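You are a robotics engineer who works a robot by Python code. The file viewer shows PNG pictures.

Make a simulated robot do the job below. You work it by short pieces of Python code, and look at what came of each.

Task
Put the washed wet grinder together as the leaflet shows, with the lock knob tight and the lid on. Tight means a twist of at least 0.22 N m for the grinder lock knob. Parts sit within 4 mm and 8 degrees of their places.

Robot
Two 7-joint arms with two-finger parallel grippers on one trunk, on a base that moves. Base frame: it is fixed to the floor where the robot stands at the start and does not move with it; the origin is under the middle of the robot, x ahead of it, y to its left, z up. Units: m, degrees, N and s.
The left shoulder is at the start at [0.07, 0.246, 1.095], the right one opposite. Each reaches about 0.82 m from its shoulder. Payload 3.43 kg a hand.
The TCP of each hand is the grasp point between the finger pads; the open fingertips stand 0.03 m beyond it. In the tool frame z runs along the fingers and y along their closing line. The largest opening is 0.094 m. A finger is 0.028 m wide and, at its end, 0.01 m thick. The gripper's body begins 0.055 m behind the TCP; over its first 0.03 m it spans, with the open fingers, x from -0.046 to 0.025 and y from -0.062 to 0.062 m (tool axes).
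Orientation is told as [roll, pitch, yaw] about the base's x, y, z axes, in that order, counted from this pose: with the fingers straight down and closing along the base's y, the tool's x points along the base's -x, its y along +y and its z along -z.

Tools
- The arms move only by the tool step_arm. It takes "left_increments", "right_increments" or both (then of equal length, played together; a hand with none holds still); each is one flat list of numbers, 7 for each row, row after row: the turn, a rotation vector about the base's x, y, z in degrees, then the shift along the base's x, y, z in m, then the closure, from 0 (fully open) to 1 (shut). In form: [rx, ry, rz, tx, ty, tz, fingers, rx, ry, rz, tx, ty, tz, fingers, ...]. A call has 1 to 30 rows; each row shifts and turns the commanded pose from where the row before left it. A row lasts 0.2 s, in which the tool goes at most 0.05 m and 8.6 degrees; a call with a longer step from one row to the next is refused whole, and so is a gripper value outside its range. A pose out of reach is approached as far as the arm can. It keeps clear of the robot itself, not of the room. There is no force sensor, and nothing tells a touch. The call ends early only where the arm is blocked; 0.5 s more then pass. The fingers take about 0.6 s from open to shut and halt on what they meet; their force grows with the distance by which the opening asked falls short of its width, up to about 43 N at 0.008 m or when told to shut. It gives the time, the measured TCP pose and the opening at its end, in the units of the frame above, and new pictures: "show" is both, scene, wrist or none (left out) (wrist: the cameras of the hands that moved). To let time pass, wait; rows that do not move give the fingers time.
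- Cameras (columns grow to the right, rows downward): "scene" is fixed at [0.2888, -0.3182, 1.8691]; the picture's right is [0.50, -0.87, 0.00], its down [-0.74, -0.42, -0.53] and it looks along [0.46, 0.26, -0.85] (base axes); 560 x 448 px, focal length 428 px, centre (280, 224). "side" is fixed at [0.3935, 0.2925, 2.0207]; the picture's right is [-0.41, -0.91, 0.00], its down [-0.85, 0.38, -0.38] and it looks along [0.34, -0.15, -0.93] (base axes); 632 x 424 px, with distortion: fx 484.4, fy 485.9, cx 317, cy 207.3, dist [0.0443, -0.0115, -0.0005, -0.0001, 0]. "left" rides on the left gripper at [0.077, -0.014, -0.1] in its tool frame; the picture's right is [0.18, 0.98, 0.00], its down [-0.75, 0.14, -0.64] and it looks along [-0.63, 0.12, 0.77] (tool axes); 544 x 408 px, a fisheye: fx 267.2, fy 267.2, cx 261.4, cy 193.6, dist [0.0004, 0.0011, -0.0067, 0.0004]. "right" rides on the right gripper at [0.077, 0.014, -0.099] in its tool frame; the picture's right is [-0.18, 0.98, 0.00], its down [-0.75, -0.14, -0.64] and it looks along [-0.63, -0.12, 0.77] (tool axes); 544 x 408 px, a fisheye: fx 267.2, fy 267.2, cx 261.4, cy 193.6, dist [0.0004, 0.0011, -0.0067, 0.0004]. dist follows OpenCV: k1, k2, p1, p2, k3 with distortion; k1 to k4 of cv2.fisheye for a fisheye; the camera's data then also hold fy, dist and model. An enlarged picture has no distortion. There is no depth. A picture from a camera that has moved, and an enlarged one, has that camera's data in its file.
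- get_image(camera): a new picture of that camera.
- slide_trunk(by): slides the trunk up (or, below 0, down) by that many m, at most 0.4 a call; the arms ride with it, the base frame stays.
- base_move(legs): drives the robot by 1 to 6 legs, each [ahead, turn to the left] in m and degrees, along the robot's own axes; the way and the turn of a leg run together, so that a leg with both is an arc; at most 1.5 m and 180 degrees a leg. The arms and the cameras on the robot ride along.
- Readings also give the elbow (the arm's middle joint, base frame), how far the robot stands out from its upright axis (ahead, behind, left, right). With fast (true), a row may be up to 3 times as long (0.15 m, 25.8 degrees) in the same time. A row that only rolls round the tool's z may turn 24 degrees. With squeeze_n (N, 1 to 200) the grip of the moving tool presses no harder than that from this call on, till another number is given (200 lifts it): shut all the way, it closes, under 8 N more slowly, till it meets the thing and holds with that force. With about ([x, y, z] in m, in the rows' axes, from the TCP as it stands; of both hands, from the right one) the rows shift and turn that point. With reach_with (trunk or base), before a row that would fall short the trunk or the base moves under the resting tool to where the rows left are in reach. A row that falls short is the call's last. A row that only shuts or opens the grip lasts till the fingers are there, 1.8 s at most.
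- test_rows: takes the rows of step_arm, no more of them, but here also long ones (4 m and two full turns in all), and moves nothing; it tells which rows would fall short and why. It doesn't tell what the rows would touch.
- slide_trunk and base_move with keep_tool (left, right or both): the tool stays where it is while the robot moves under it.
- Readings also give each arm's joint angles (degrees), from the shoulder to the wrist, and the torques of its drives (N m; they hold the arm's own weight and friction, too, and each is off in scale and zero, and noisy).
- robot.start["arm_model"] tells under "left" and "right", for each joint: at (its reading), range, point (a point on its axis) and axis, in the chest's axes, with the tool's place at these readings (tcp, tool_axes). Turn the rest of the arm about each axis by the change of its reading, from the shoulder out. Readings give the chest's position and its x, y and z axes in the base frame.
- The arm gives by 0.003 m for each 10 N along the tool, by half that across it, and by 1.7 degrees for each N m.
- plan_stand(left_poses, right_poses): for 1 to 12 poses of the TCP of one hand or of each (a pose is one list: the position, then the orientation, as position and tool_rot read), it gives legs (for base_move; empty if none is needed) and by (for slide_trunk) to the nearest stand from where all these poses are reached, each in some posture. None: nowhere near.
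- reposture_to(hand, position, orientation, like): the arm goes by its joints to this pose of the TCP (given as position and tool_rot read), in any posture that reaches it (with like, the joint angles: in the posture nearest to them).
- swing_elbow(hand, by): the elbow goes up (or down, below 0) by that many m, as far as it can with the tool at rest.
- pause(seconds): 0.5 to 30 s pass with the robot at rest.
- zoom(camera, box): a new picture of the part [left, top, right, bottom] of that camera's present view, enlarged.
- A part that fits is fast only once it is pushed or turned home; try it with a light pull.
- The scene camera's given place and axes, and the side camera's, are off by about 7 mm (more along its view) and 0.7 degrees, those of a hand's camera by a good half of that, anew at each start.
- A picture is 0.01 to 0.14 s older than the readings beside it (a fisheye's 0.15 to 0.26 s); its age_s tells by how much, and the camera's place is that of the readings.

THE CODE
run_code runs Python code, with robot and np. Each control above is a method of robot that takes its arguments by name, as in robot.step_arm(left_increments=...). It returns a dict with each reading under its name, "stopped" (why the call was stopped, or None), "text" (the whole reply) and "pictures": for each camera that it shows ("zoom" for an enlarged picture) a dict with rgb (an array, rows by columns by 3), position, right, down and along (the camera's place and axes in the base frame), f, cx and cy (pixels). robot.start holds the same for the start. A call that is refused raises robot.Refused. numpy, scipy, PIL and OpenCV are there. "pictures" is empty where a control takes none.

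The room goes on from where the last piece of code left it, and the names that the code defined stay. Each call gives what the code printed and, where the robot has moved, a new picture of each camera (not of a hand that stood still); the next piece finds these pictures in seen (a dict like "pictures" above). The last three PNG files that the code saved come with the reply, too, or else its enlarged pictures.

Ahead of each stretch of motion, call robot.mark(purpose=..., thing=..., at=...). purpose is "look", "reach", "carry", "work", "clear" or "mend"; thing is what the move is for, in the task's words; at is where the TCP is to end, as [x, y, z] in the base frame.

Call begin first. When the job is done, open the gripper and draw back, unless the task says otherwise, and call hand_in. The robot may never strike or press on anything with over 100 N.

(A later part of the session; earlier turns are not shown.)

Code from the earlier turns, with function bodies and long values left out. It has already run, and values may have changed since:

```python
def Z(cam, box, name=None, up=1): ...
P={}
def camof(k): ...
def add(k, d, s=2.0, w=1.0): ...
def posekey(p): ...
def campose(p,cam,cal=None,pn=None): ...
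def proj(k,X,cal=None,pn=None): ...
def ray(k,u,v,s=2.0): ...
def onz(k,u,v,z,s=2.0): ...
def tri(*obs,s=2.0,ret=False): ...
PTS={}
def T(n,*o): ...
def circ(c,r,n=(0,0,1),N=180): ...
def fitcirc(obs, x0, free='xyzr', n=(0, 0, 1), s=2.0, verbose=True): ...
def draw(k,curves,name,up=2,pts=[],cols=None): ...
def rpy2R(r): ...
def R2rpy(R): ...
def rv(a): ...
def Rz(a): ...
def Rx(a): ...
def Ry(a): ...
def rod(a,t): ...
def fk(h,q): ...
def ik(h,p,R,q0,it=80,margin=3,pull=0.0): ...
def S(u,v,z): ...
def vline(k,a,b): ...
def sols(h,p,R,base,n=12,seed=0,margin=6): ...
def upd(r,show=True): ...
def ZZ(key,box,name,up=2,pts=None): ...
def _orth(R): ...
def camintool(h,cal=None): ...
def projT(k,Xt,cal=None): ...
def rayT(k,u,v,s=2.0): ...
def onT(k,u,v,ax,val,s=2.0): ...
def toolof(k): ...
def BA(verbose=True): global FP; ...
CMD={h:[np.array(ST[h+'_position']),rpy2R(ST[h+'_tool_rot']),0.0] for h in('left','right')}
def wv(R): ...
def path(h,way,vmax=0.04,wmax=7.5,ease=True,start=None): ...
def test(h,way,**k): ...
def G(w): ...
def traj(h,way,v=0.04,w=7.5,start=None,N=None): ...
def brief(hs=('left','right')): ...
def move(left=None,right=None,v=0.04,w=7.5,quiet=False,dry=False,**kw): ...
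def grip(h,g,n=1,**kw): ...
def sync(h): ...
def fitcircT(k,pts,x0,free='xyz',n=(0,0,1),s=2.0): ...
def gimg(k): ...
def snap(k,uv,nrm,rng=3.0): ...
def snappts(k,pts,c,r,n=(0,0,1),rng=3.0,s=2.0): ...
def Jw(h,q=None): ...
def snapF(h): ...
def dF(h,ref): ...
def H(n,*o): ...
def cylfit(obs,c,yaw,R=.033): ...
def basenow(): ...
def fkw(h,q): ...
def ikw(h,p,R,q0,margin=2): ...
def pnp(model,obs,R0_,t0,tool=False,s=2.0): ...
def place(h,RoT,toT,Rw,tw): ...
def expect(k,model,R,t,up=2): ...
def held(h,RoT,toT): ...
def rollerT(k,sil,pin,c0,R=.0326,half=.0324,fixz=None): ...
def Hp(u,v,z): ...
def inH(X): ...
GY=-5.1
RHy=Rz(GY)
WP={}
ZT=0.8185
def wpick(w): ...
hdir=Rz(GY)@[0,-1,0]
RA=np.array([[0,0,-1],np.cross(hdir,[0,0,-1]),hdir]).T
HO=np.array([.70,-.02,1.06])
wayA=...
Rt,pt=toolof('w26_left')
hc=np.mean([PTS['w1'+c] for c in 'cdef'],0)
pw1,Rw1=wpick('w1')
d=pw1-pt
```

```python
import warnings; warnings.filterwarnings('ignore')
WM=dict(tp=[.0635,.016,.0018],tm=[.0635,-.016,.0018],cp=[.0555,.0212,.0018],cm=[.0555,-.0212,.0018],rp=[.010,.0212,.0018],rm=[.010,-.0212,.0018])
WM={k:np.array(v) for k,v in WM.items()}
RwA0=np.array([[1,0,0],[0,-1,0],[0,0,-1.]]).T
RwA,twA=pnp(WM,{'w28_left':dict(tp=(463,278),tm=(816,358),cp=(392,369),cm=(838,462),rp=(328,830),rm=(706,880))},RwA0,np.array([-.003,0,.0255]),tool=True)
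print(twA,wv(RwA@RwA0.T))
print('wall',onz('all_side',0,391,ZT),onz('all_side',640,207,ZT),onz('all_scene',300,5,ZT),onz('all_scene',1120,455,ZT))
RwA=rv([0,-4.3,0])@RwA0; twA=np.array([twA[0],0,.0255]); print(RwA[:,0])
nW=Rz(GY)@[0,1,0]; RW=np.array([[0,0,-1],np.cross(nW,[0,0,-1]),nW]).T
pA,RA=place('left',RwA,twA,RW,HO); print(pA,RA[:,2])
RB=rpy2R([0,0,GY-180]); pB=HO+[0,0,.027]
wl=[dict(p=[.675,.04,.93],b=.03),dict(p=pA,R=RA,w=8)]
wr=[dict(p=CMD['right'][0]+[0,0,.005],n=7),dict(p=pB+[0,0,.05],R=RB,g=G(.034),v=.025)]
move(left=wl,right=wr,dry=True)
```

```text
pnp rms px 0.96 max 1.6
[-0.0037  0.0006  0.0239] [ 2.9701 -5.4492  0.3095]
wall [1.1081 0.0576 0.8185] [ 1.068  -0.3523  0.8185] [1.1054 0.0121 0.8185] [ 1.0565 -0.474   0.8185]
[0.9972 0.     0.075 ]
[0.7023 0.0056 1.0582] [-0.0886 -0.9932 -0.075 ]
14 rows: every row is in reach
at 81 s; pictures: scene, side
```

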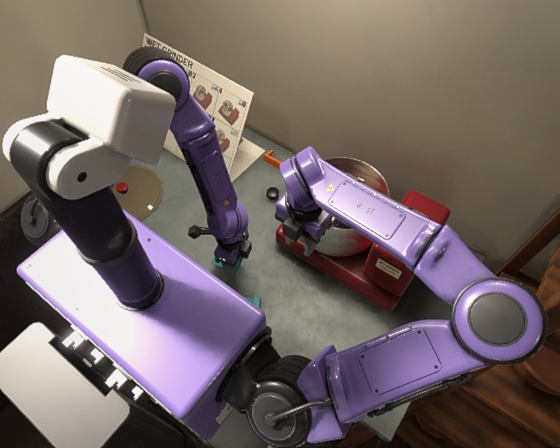

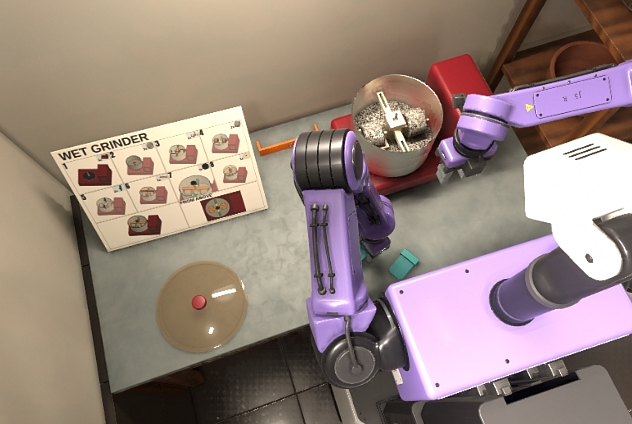

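```python
move(left=wl,right=wr)
ZZ('w29_left',[170,20,370,260],'a.png',pts=[])
ZZ('w29_right',[170,30,350,230],'b.png',pts=[])
P['w29_scene']=Z('scene',[200,165,310,275],'c.png',2)
```

```text
>> ["left joints allow a turn about the tool's z of: [90.0, -320.0]", "right joints allow a turn about the tool's z of: [110.0, -230.0]"]
left pos [0.6986, 0.0066, 1.0579] rot [0.5, -85.7, -95.7] w 0.0467 | meas-cmd mm [-3.7  1.  -0.3] deg [-0.  -0.  -0.1]
   q [70.3, 75.4, 78.5, 132.0, 9.0, -34.9, -111.8] tau [10.44, 2.76, 7.01, 3.89, 0.43, -0.4, -0.19] elbow [0.5741, 0.4774, 1.1883]
right pos [0.7003, -0.0195, 1.1358] rot [0.1, 0.2, 174.9] w 0.0343 | meas-cmd mm [ 0.3  0.5 -1.2] deg [-0.1 -0.2 -0. ]
   q [126.2, 13.2, 76.1, 109.7, 95.9, 89.9, 59.6] tau [11.53, 3.29, 7.12, -4.4, -0.13, -0.14, 0.03] elbow [0.6238, -0.3378, 1.3946]
clock 84.3 chest [0.3528, -0.02, 1.2318] stopped None
w29_left {}
w29_right {}
at 84 s; pictures: scene, right, left, side, a.png, b.png, c.png
```

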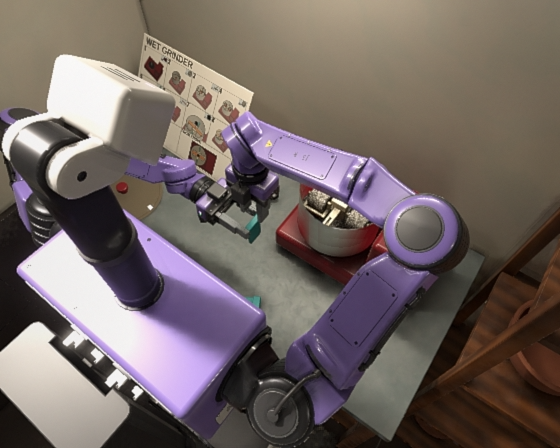

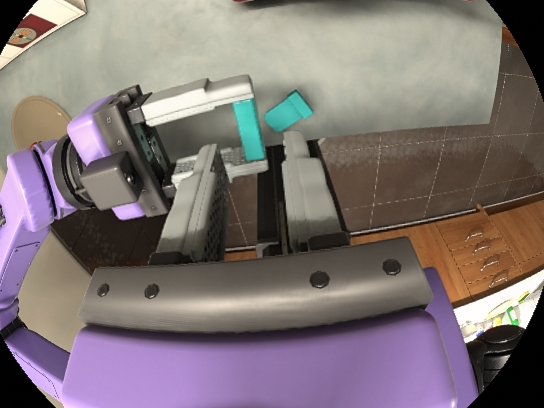

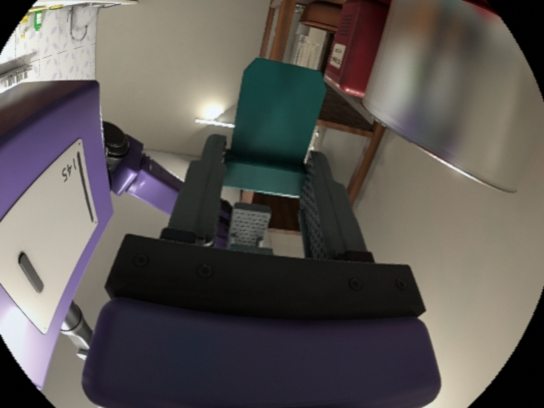

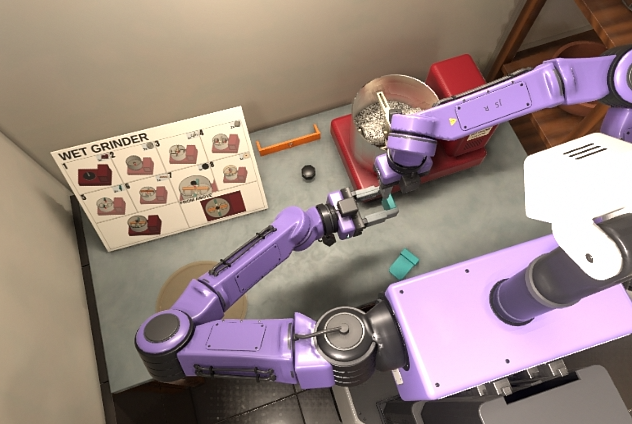

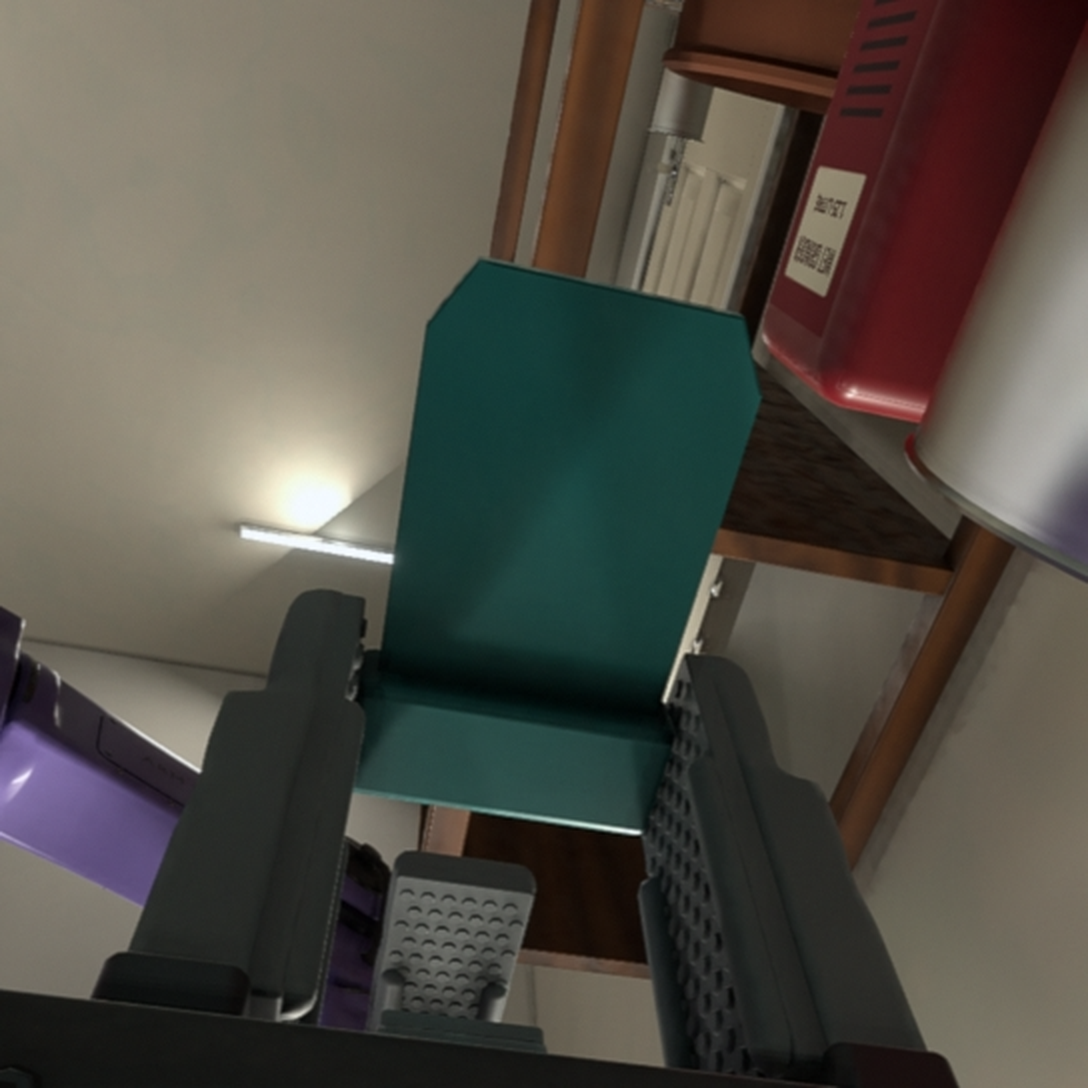

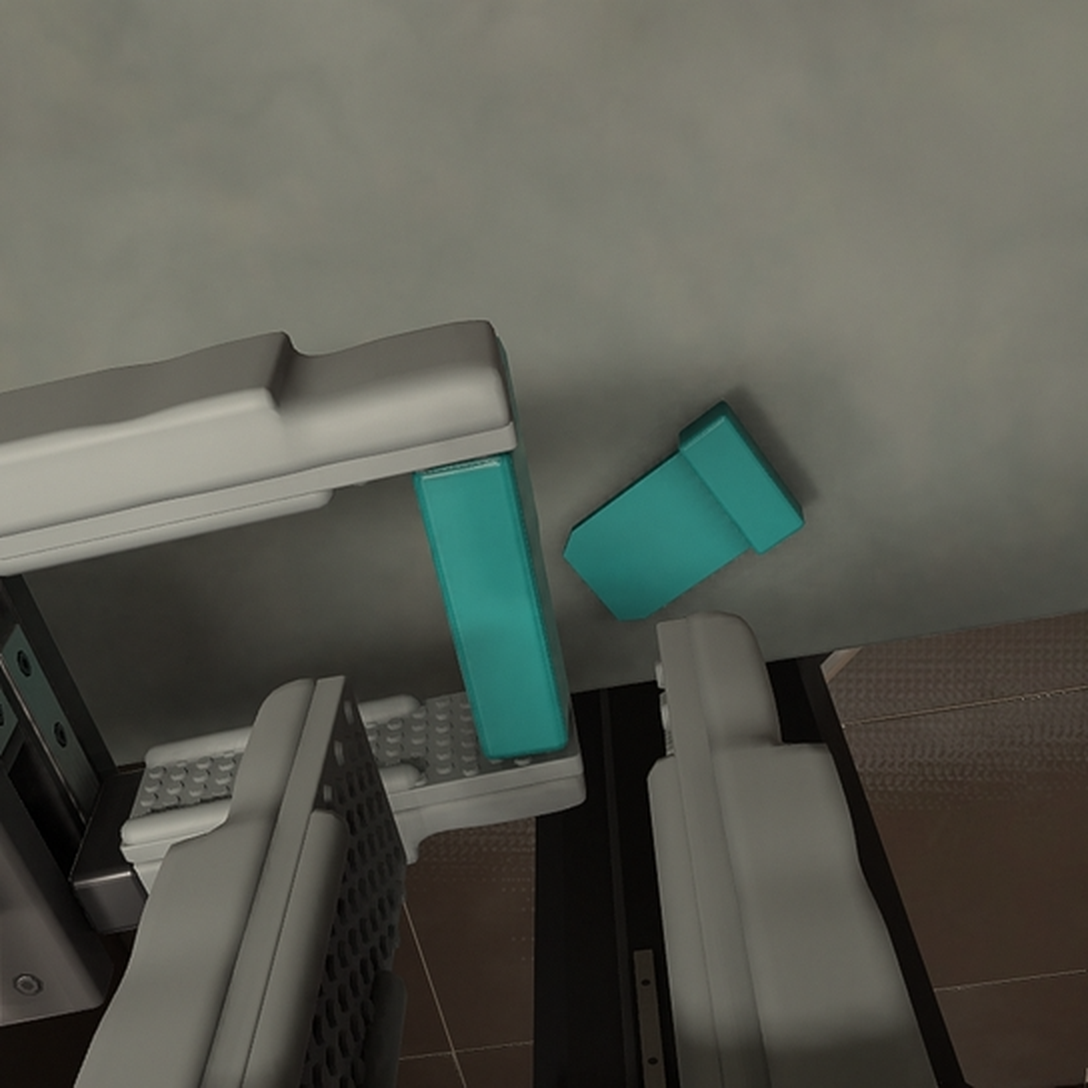

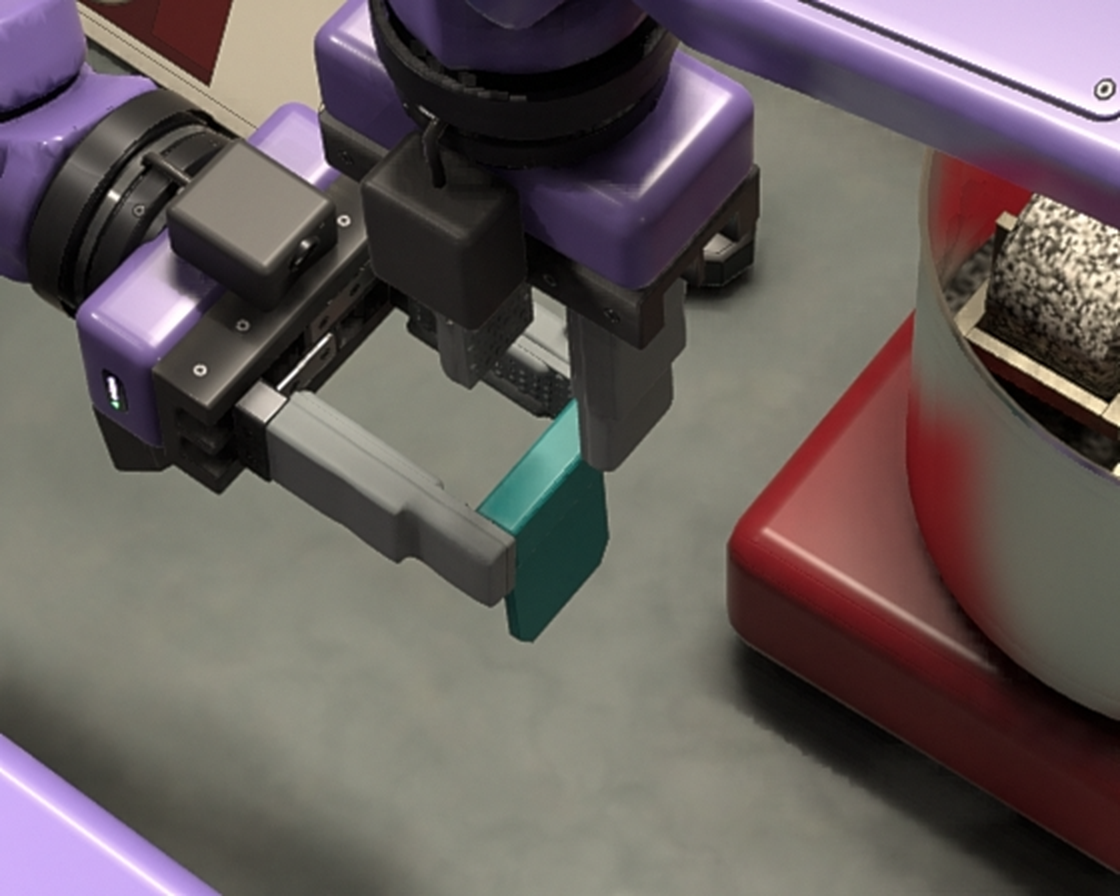

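```python
RtA,ptA=toolof('w29_left'); RtB,ptB=toolof('w29_right'); print(ptA,ptB)
hw=ptA+RtA@twA; print('head centre by left hand',hw,'in B',RtB.T@(hw-ptB))
for z in(.064,.067,.070):
    c=np.array([onT('w29_right',u,v,2,z) for u,v in[(415,473),(513,458),(485,758),(568,750)]]); print(z,np.round(c*1000,1).tolist(),np.round(c.mean(0)*1000,1))
# B's far fingertip corners as seen by the left camera
for u,v in[(396,876),(536,892)]:
    t,d=ray('w29_left',u,v); tB=RtB.T@(t-ptB); dB=RtB.T@d
    sy=np.sign((RtB.T@RtA[:,2])[1]); q=tB+dB*(sy*.0177-tB[1])/dB[1]; print('pad corner in B',np.round(q*1000,1))
print('tip by scene',RtB.T@(tri(('w29_scene',532,641),('w29_left',480,260))-ptB))
```

```text
[0.6992 0.0083 1.0576] [ 0.699  -0.0196  1.1359]
head centre by left hand [ 0.6968 -0.0173  1.0594] in B [-0.0024 -0.0022  0.0765]
0.064 [[22.9, -10.4, 64.0], [22.5, 2.5, 64.0], [-21.4, -10.9, 64.0], [-22.3, 1.8, 64.0]] [ 0.4 -4.2 64. ]
0.067 [[21.9, -10.9, 67.0], [21.5, 2.2, 67.0], [-23.3, -11.4, 67.0], [-24.2, 1.5, 67.0]] [-1.1 -4.6 67. ]
0.07 [[20.8, -11.4, 70.0], [20.4, 1.9, 70.0], [-25.2, -11.9, 70.0], [-26.1, 1.2, 70.0]] [-2.5 -5.1 70. ]
pad corner in B [-15.   17.7  29.9]
pad corner in B [12.9 17.7 30.8]
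tip by scene [-0.0178 -0.0014  0.1397]
at 84 s; pictures: none, as the robot has not moved
```

```python
Rc=CMD['right'][1]; d=Rc@[-.0012,-.0045,.050]
robot.mark(purpose='reach',thing='wiper',at=[float(a) for a in CMD['right'][0]+d])
way=[dict(dp=[d[0],d[1],-.02],v=.02,b=.005,g=G(.028)),dict(dp=[0,0,d[2]+.02],v=.012)]
if move(right=way,dry=True): move(right=way)
ZZ('w30_right',[190,90,330,240],'a.png',pts=[])
ZZ('w30_left',[200,110,340,250],'b.png',pts=[])
```

```text
5 rows: every row is in reach
>> ["right joints allow a turn about the tool's z of: [110.0, -230.0]"]
right pos [0.6981, -0.0167, 1.0852] rot [0.1, 0.1, 174.9] w 0.0284 | meas-cmd mm [-1.1 -1.3 -1.8] deg [-0.1 -0.1 -0. ]
   q [121.5, 11.3, 72.7, 111.5, 92.2, 83.8, 65.1] tau [11.91, 2.34, 7.06, -3.79, -0.08, -0.13, 0.02] elbow [0.6398, -0.3338, 1.3742]
clock 85.6 chest [0.3531, -0.0197, 1.2318] stopped None
w30_right {}
w30_left {}
at 86 s; pictures: scene, right, side, a.png, b.png
```

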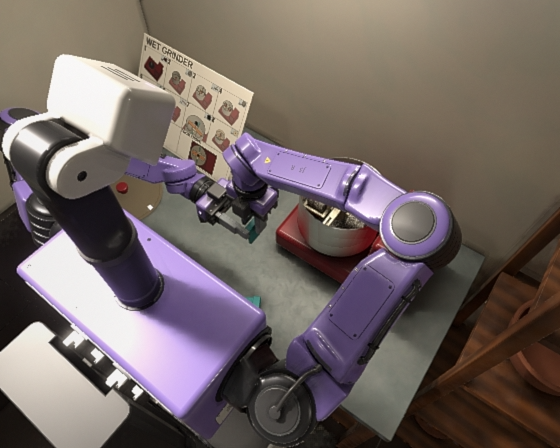

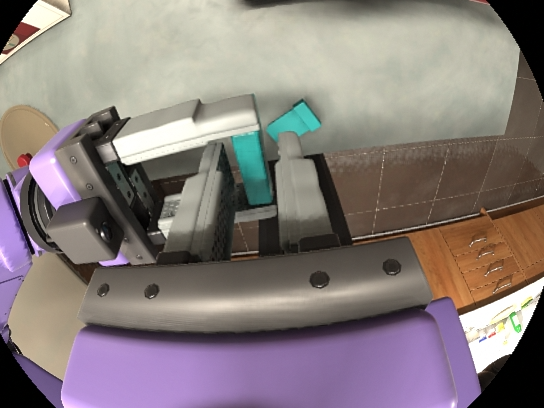

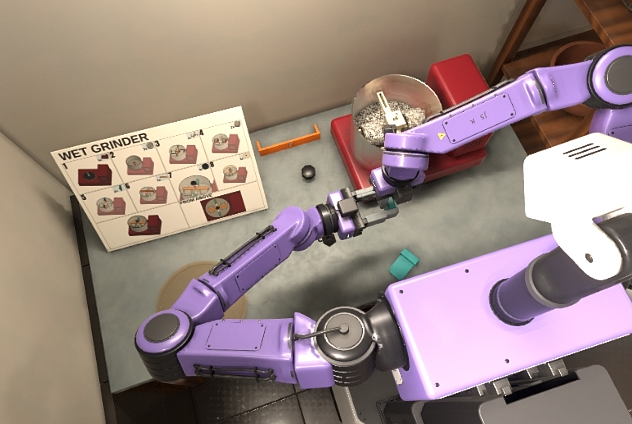

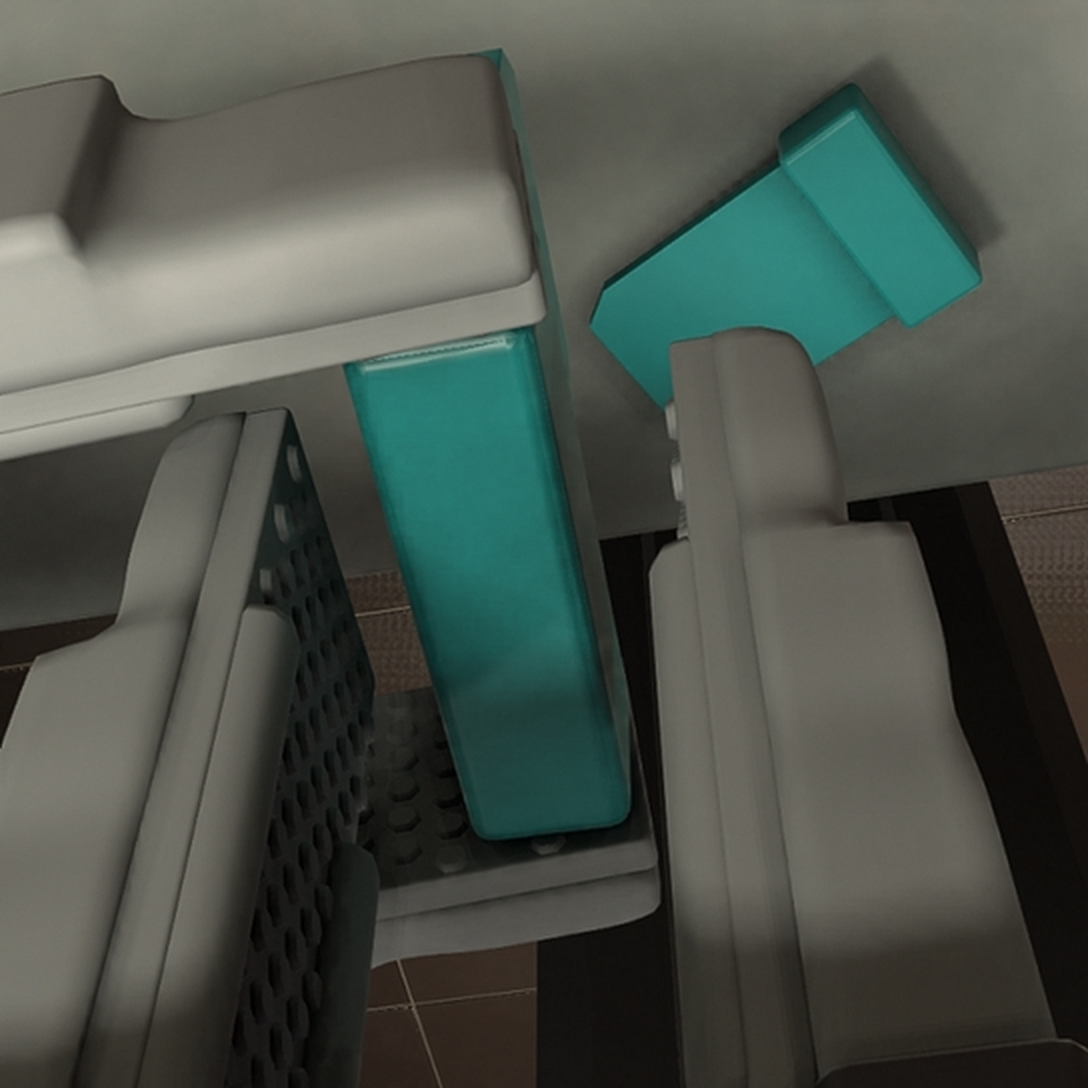

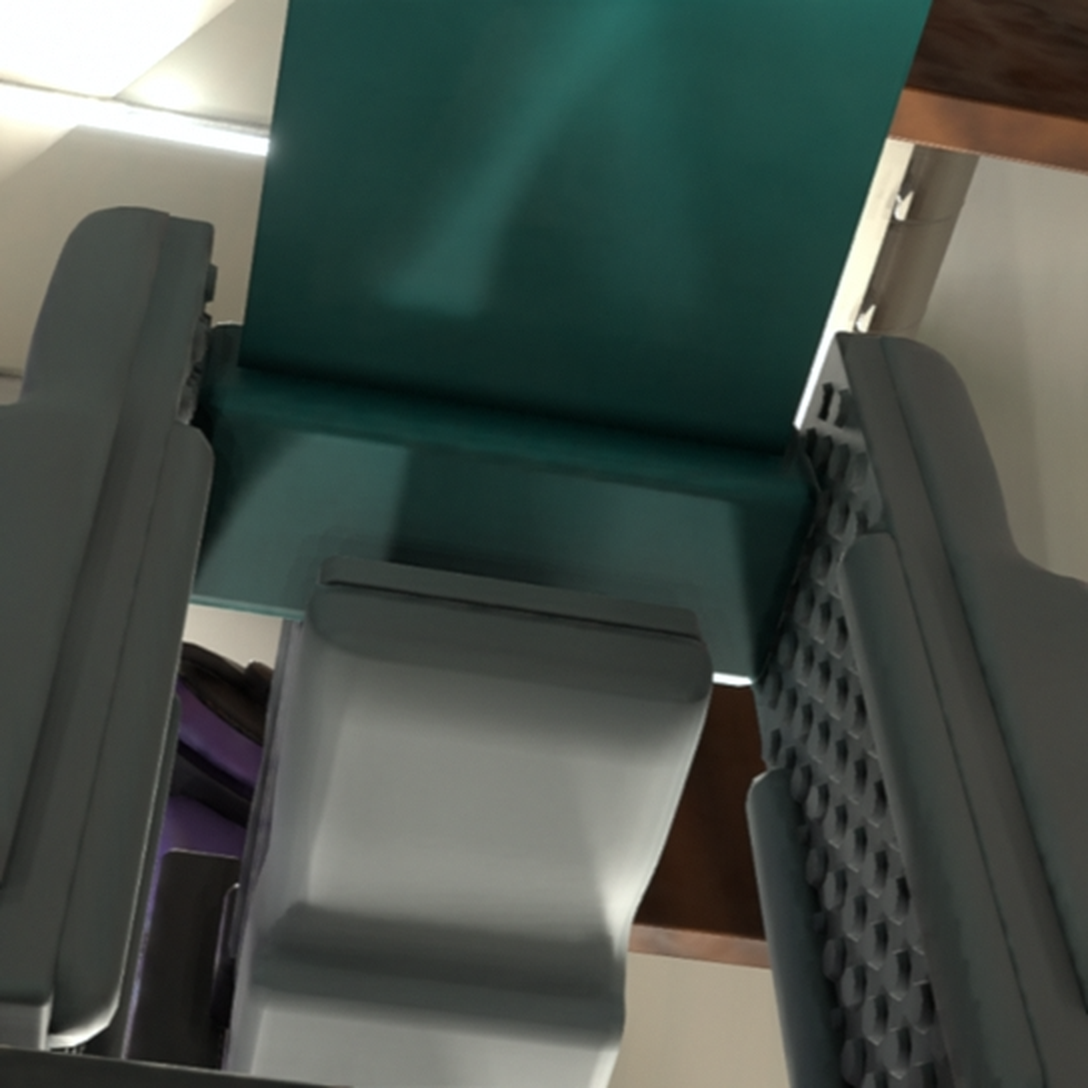

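```python
c=np.array([onT('w30_right',u,v,2,.016) for u,v in[(346,367),(532,333),(478,841),(632,825)]]); print(np.round(c*1000,1).tolist(),np.round(c.mean(0)*1000,1))
if abs(c.mean(0)[1])>.001: move(right=[dict(dp=CMD['right'][1]@[0,c.mean(0)[1],0],n=1)],quiet=True)
grip('right',1.0)
grip('left',G(.066))
ZZ('w31_right',[190,60,330,240],'a.png',pts=[])
ZZ('w31_left',[170,20,370,260],'b.png',pts=[])
```

```text
[[23.1, -6.6, 16.0], [23.3, 6.3, 16.0], [-21.1, -6.8, 16.0], [-21.6, 6.0, 16.0]] [ 0.9 -0.3 16. ]
right pos [0.6981, -0.0163, 1.0852] rot [0.1, 0.1, 174.8] w 0.0126 | meas-cmd mm [-1.1 -0.9 -1.8] deg [-0.1 -0.1 -0.1]
   q [121.4, 11.2, 72.7, 111.4, 92.2, 83.8, 65.1] tau [12.46, 2.68, 6.71, -3.86, -0.01, 0.17, -0.13] elbow [0.6398, -0.3309, 1.373]
clock 86.3 chest [0.3529, -0.0198, 1.2318] stopped None
left pos [0.6987, 0.0063, 1.0581] rot [-0.4, -85.6, -94.7] w 0.0658 | meas-cmd mm [-3.6  0.7 -0.1] deg [0.1 0.  0. ]
   q [70.5, 75.4, 78.4, 132.1, 8.7, -34.7, -111.5] tau [10.44, 2.88, 7.05, 3.09, 0.44, -0.45, -0.23] elbow [0.5751, 0.4752, 1.1922]
clock 86.9 chest [0.3529, -0.0198, 1.2318] stopped None
w31_right {}
w31_left {}
at 87 s; pictures: scene, right, left, side, a.png, b.png
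```

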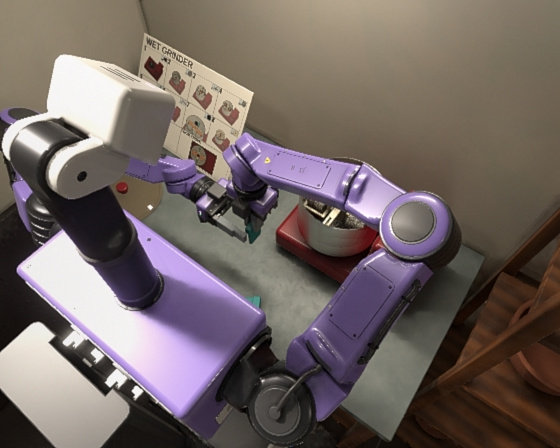

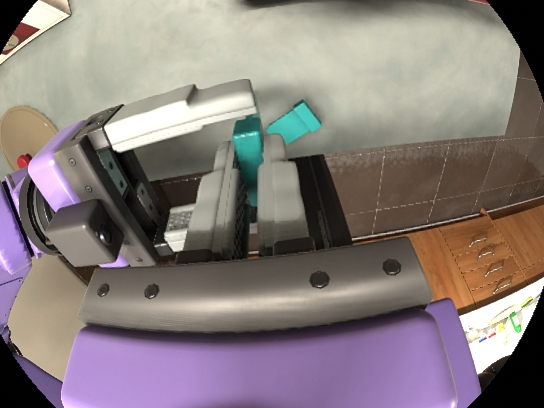

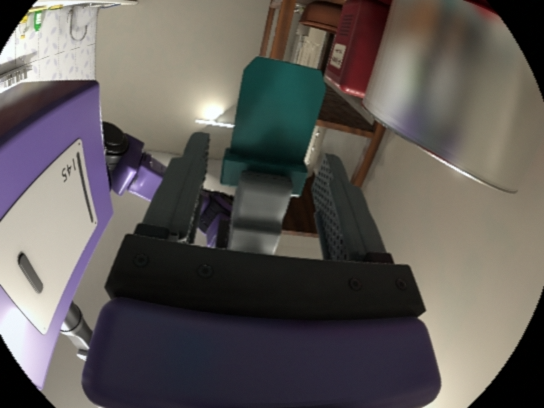

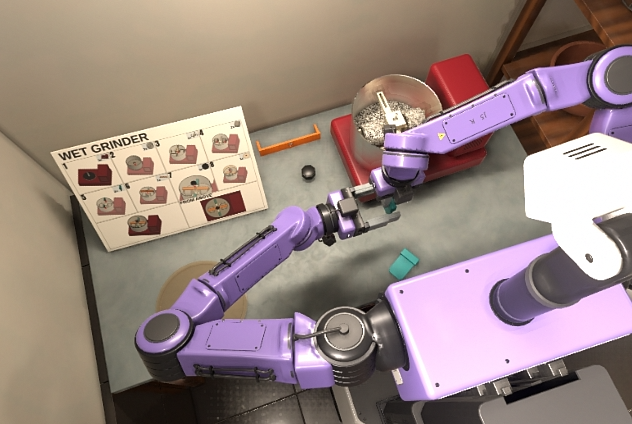

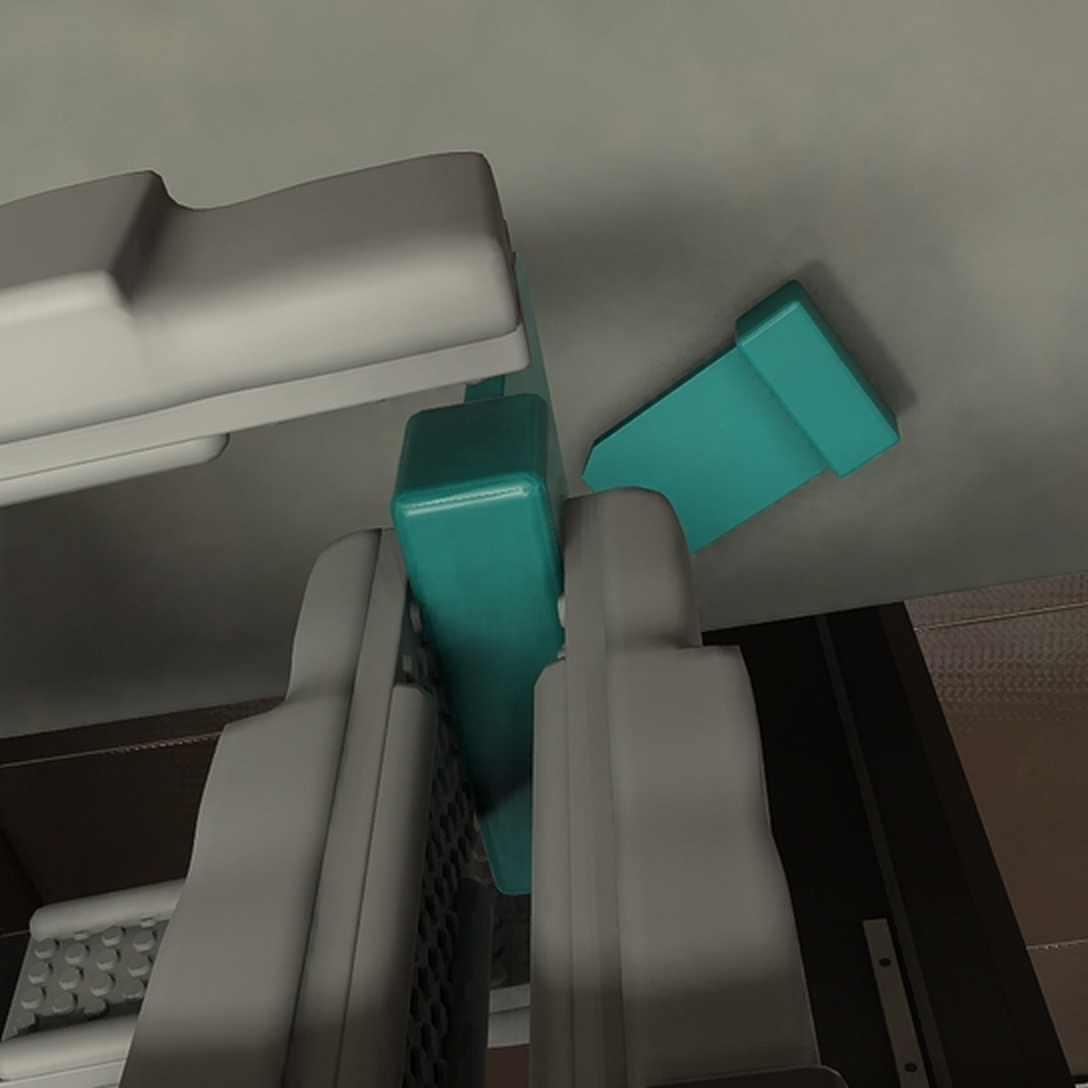

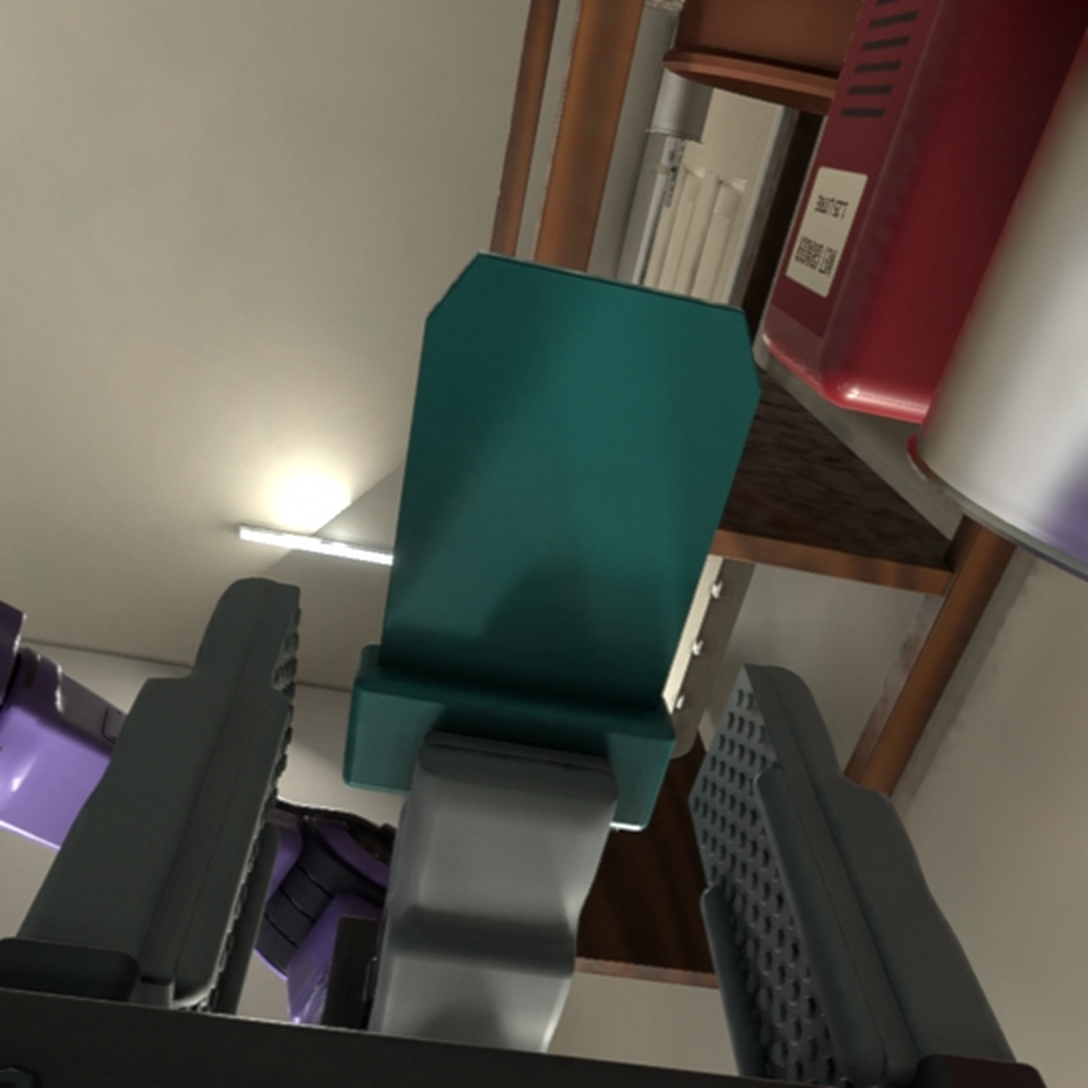

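```python
SL=.0722; ZS=.981
pg=Hp(-SL,0,ZS+.008+.0895)-RB@[.0005,0,0]+[.0008,0.0005,.001]
robot.mark(purpose='carry',thing='wiper',at=[float(pg[0]),float(pg[1]),1.017])
way=[dict(dp=RHy@[0,-.035,.02],b=.015,v=.025),dict(p=[.74,-.10,1.15],b=.03),dict(p=np.r_[pg[:2],1.15],b=.015),dict(p=pg,v=.025)]
if move(right=way,dry=True): move(right=way,v=.035)
ZZ('w32_right',[190,0,330,160],'a.png',pts=['tip','gNL','gNR','gsNL','gsNR'])
P['w32_side']=Z('side',[372,100,442,170],'b.png',2)
P['w32_scene']=Z('scene',[290,175,365,250],'c.png',2)
```

```text
10 rows: every row is in reach
>> ["right joints allow a turn about the tool's z of: [130.0, -200.0]"]
right pos [0.8252, -0.1389, 1.0767] rot [0.1, 0.1, 174.9] w 0.0125 | meas-cmd mm [-2.  -0.4 -2.8] deg [-0.1 -0.1 -0. ]
   q [118.8, 24.2, 62.8, 98.1, 89.2, 87.4, 36.7] tau [15.13, 1.0, 7.35, -3.8, -0.12, -0.15, 0.03] elbow [0.6227, -0.3966, 1.3494]
clock 89.6 chest [0.3529, -0.0198, 1.2318] stopped None
w32_right {'tip': (335, 217), 'gNL': (239, 468), 'gNR': (603, 393), 'gsNL': (429, 668), 'gsNR': (543, 647)}
at 90 s; pictures: scene, right, side, a.png, b.png, c.png
```

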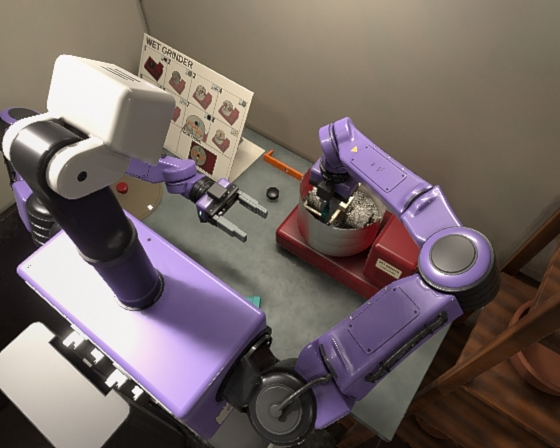

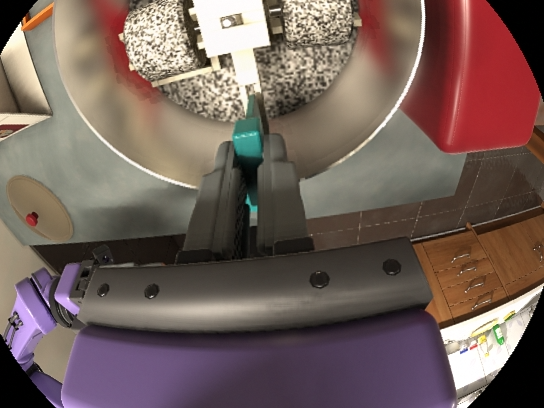

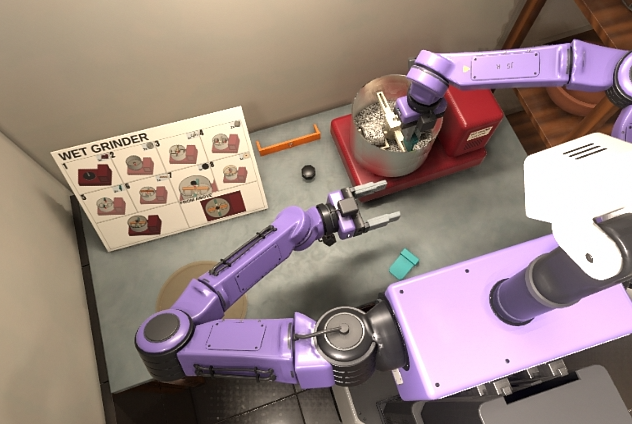

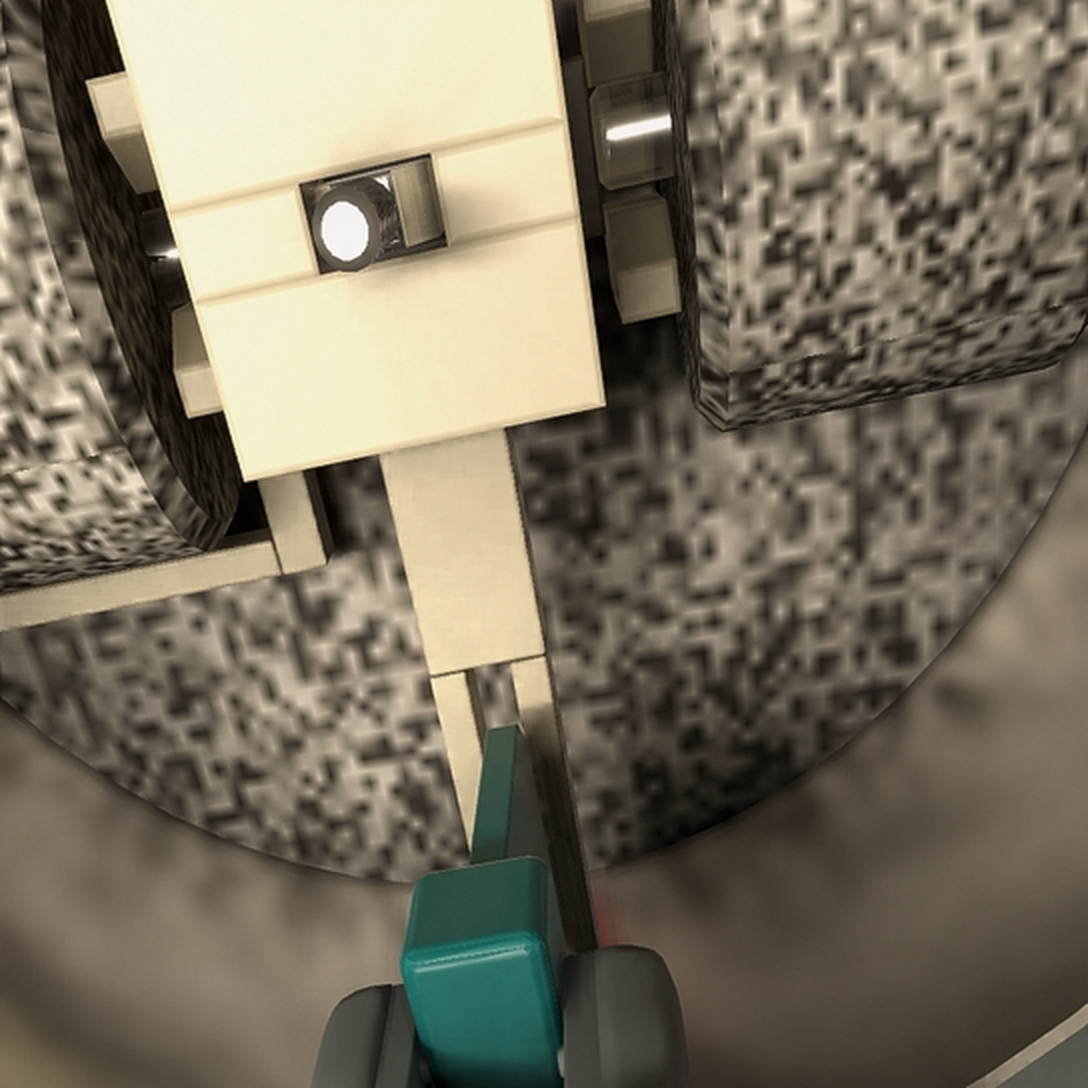

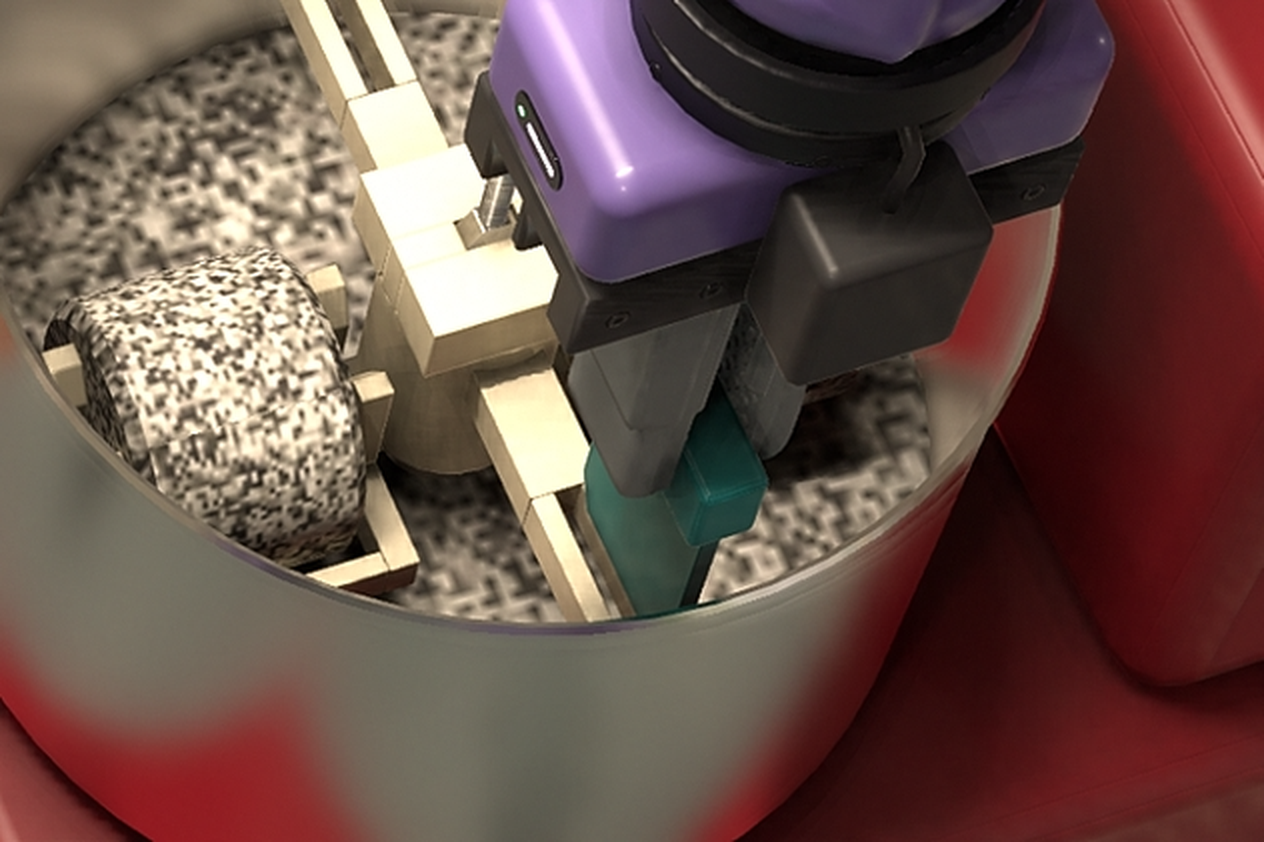

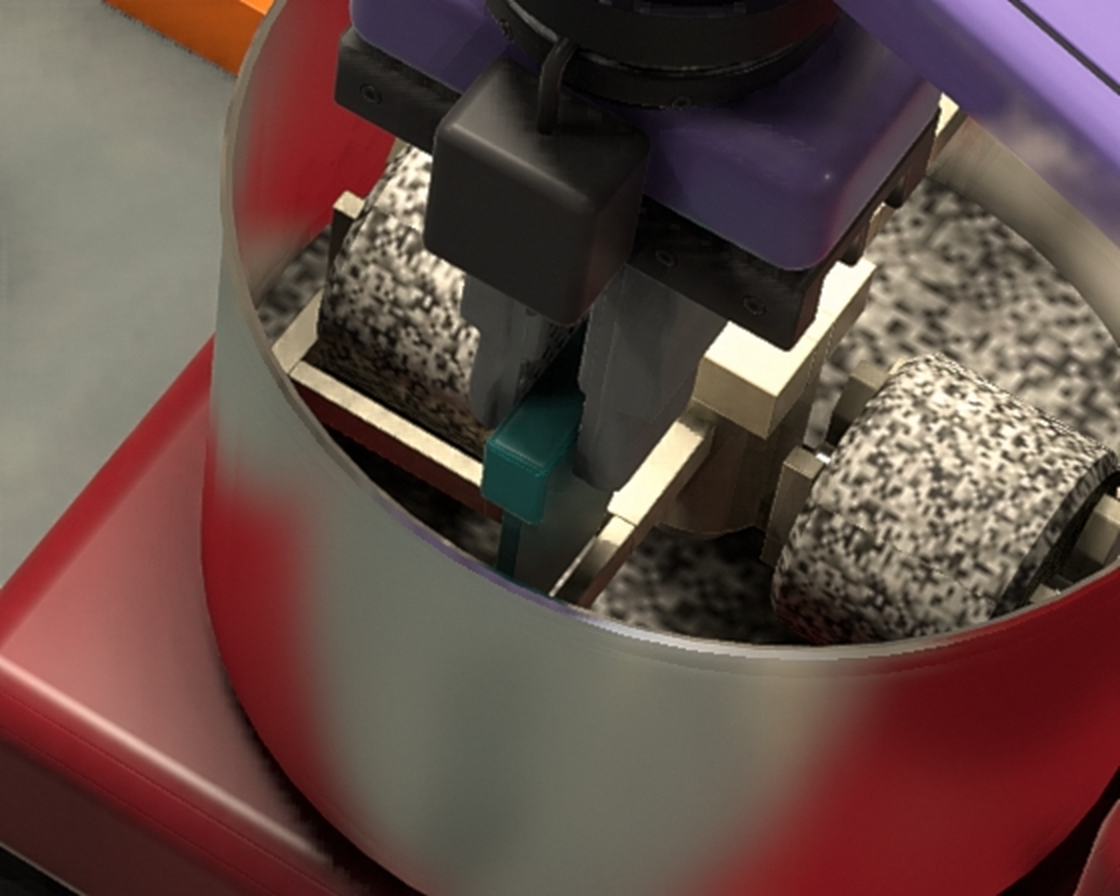

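```python
k='w32_right'
for zt in(.0955,.097):
    print('z',zt)
    b=np.array([onT(k,u,v,2,zt-.022) for u,v in[(244,482),(606,405)]]); print(' block',np.round(b*1000,2).tolist(),'width',np.linalg.norm(b[0]-b[1]))
    print(' tip',np.round(1000*onT(k,342,229,2,zt-.0465),2))
    print(' arm',np.round(1000*np.array([onT(k,u,v,2,zt) for u,v in[(431,679),(467,672),(511,663),(544,655),(381,455),(505,428),(470,850),(596,946)]]),2).tolist())
for z in(.0805,.0815,.0825): print('blade',np.round(1000*np.array([onT(k,u,v,2,z) for u,v in[(487,728),(518,725)]]),2).tolist())
print('blade up',np.round(1000*np.array([onT(k,u,v,0,.0217) for u,v in[(487,728),(518,725),(471,863),(505,858)]]),2).tolist())
```

```text
z 0.0955
 block [[53.39, -20.67, 73.5], [53.36, 19.02, 73.5]] width 0.039688355499260135
 tip [73.48 -0.93 49.  ]
 arm [[23.38, -8.68, 95.5], [23.39, -3.76, 95.5], [23.45, 2.21, 95.5], [23.65, 6.7, 95.5], [49.92, -8.44, 95.5], [49.97, 6.9, 95.5], [-0.8, -8.78, 95.5], [-19.08, 6.66, 95.5]]
z 0.097
 block [[53.17, -21.01, 75.0], [53.14, 19.03, 75.0]] width 0.04004105234763962
 tip [73.43 -1.13 50.5 ]
 arm [[22.95, -8.89, 97.0], [22.95, -3.93, 97.0], [23.02, 2.09, 97.0], [23.22, 6.61, 97.0], [49.7, -8.65, 97.0], [49.75, 6.82, 97.0], [-1.42, -8.99, 97.0], [-19.84, 6.57, 97.0]]
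blade [[20.64, -1.08, 80.5], [20.3, 2.82, 80.5]]
blade [[20.32, -1.19, 81.5], [19.97, 2.73, 81.5]]
blade [[19.99, -1.3, 82.5], [19.64, 2.65, 82.5]]
blade up [[21.7, -0.74, 77.27], [21.7, 3.18, 76.25], [21.7, -0.94, 37.87], [21.7, 2.59, 37.62]]
at 90 s; pictures: none, as the robot has not moved
```

```python
move(right=[dict(dp=CMD['right'][1]@[.002,-.0018,.004],n=2)])
ZZ('w33_right',[215,55,295,135],'a.png',pts=[])
```

```text
>> ["right joints allow a turn about the tool's z of: [130.0, -200.0]"]
right pos [0.829, -0.1389, 1.0735] rot [0.1, 0.1, 174.8] w 0.0125 | meas-cmd mm [-0.3 -2.  -2. ] deg [-0.1 -0.1 -0.1]
   q [118.2, 23.8, 62.7, 97.5, 89.1, 87.1, 36.8] tau [15.32, 0.43, 7.71, -3.73, -0.13, -0.14, 0.03] elbow [0.6303, -0.394, 1.3479]
clock 90.4 chest [0.3531, -0.0198, 1.2318] stopped None
w33_right {}
at 90 s; pictures: scene, right, side, a.png
```

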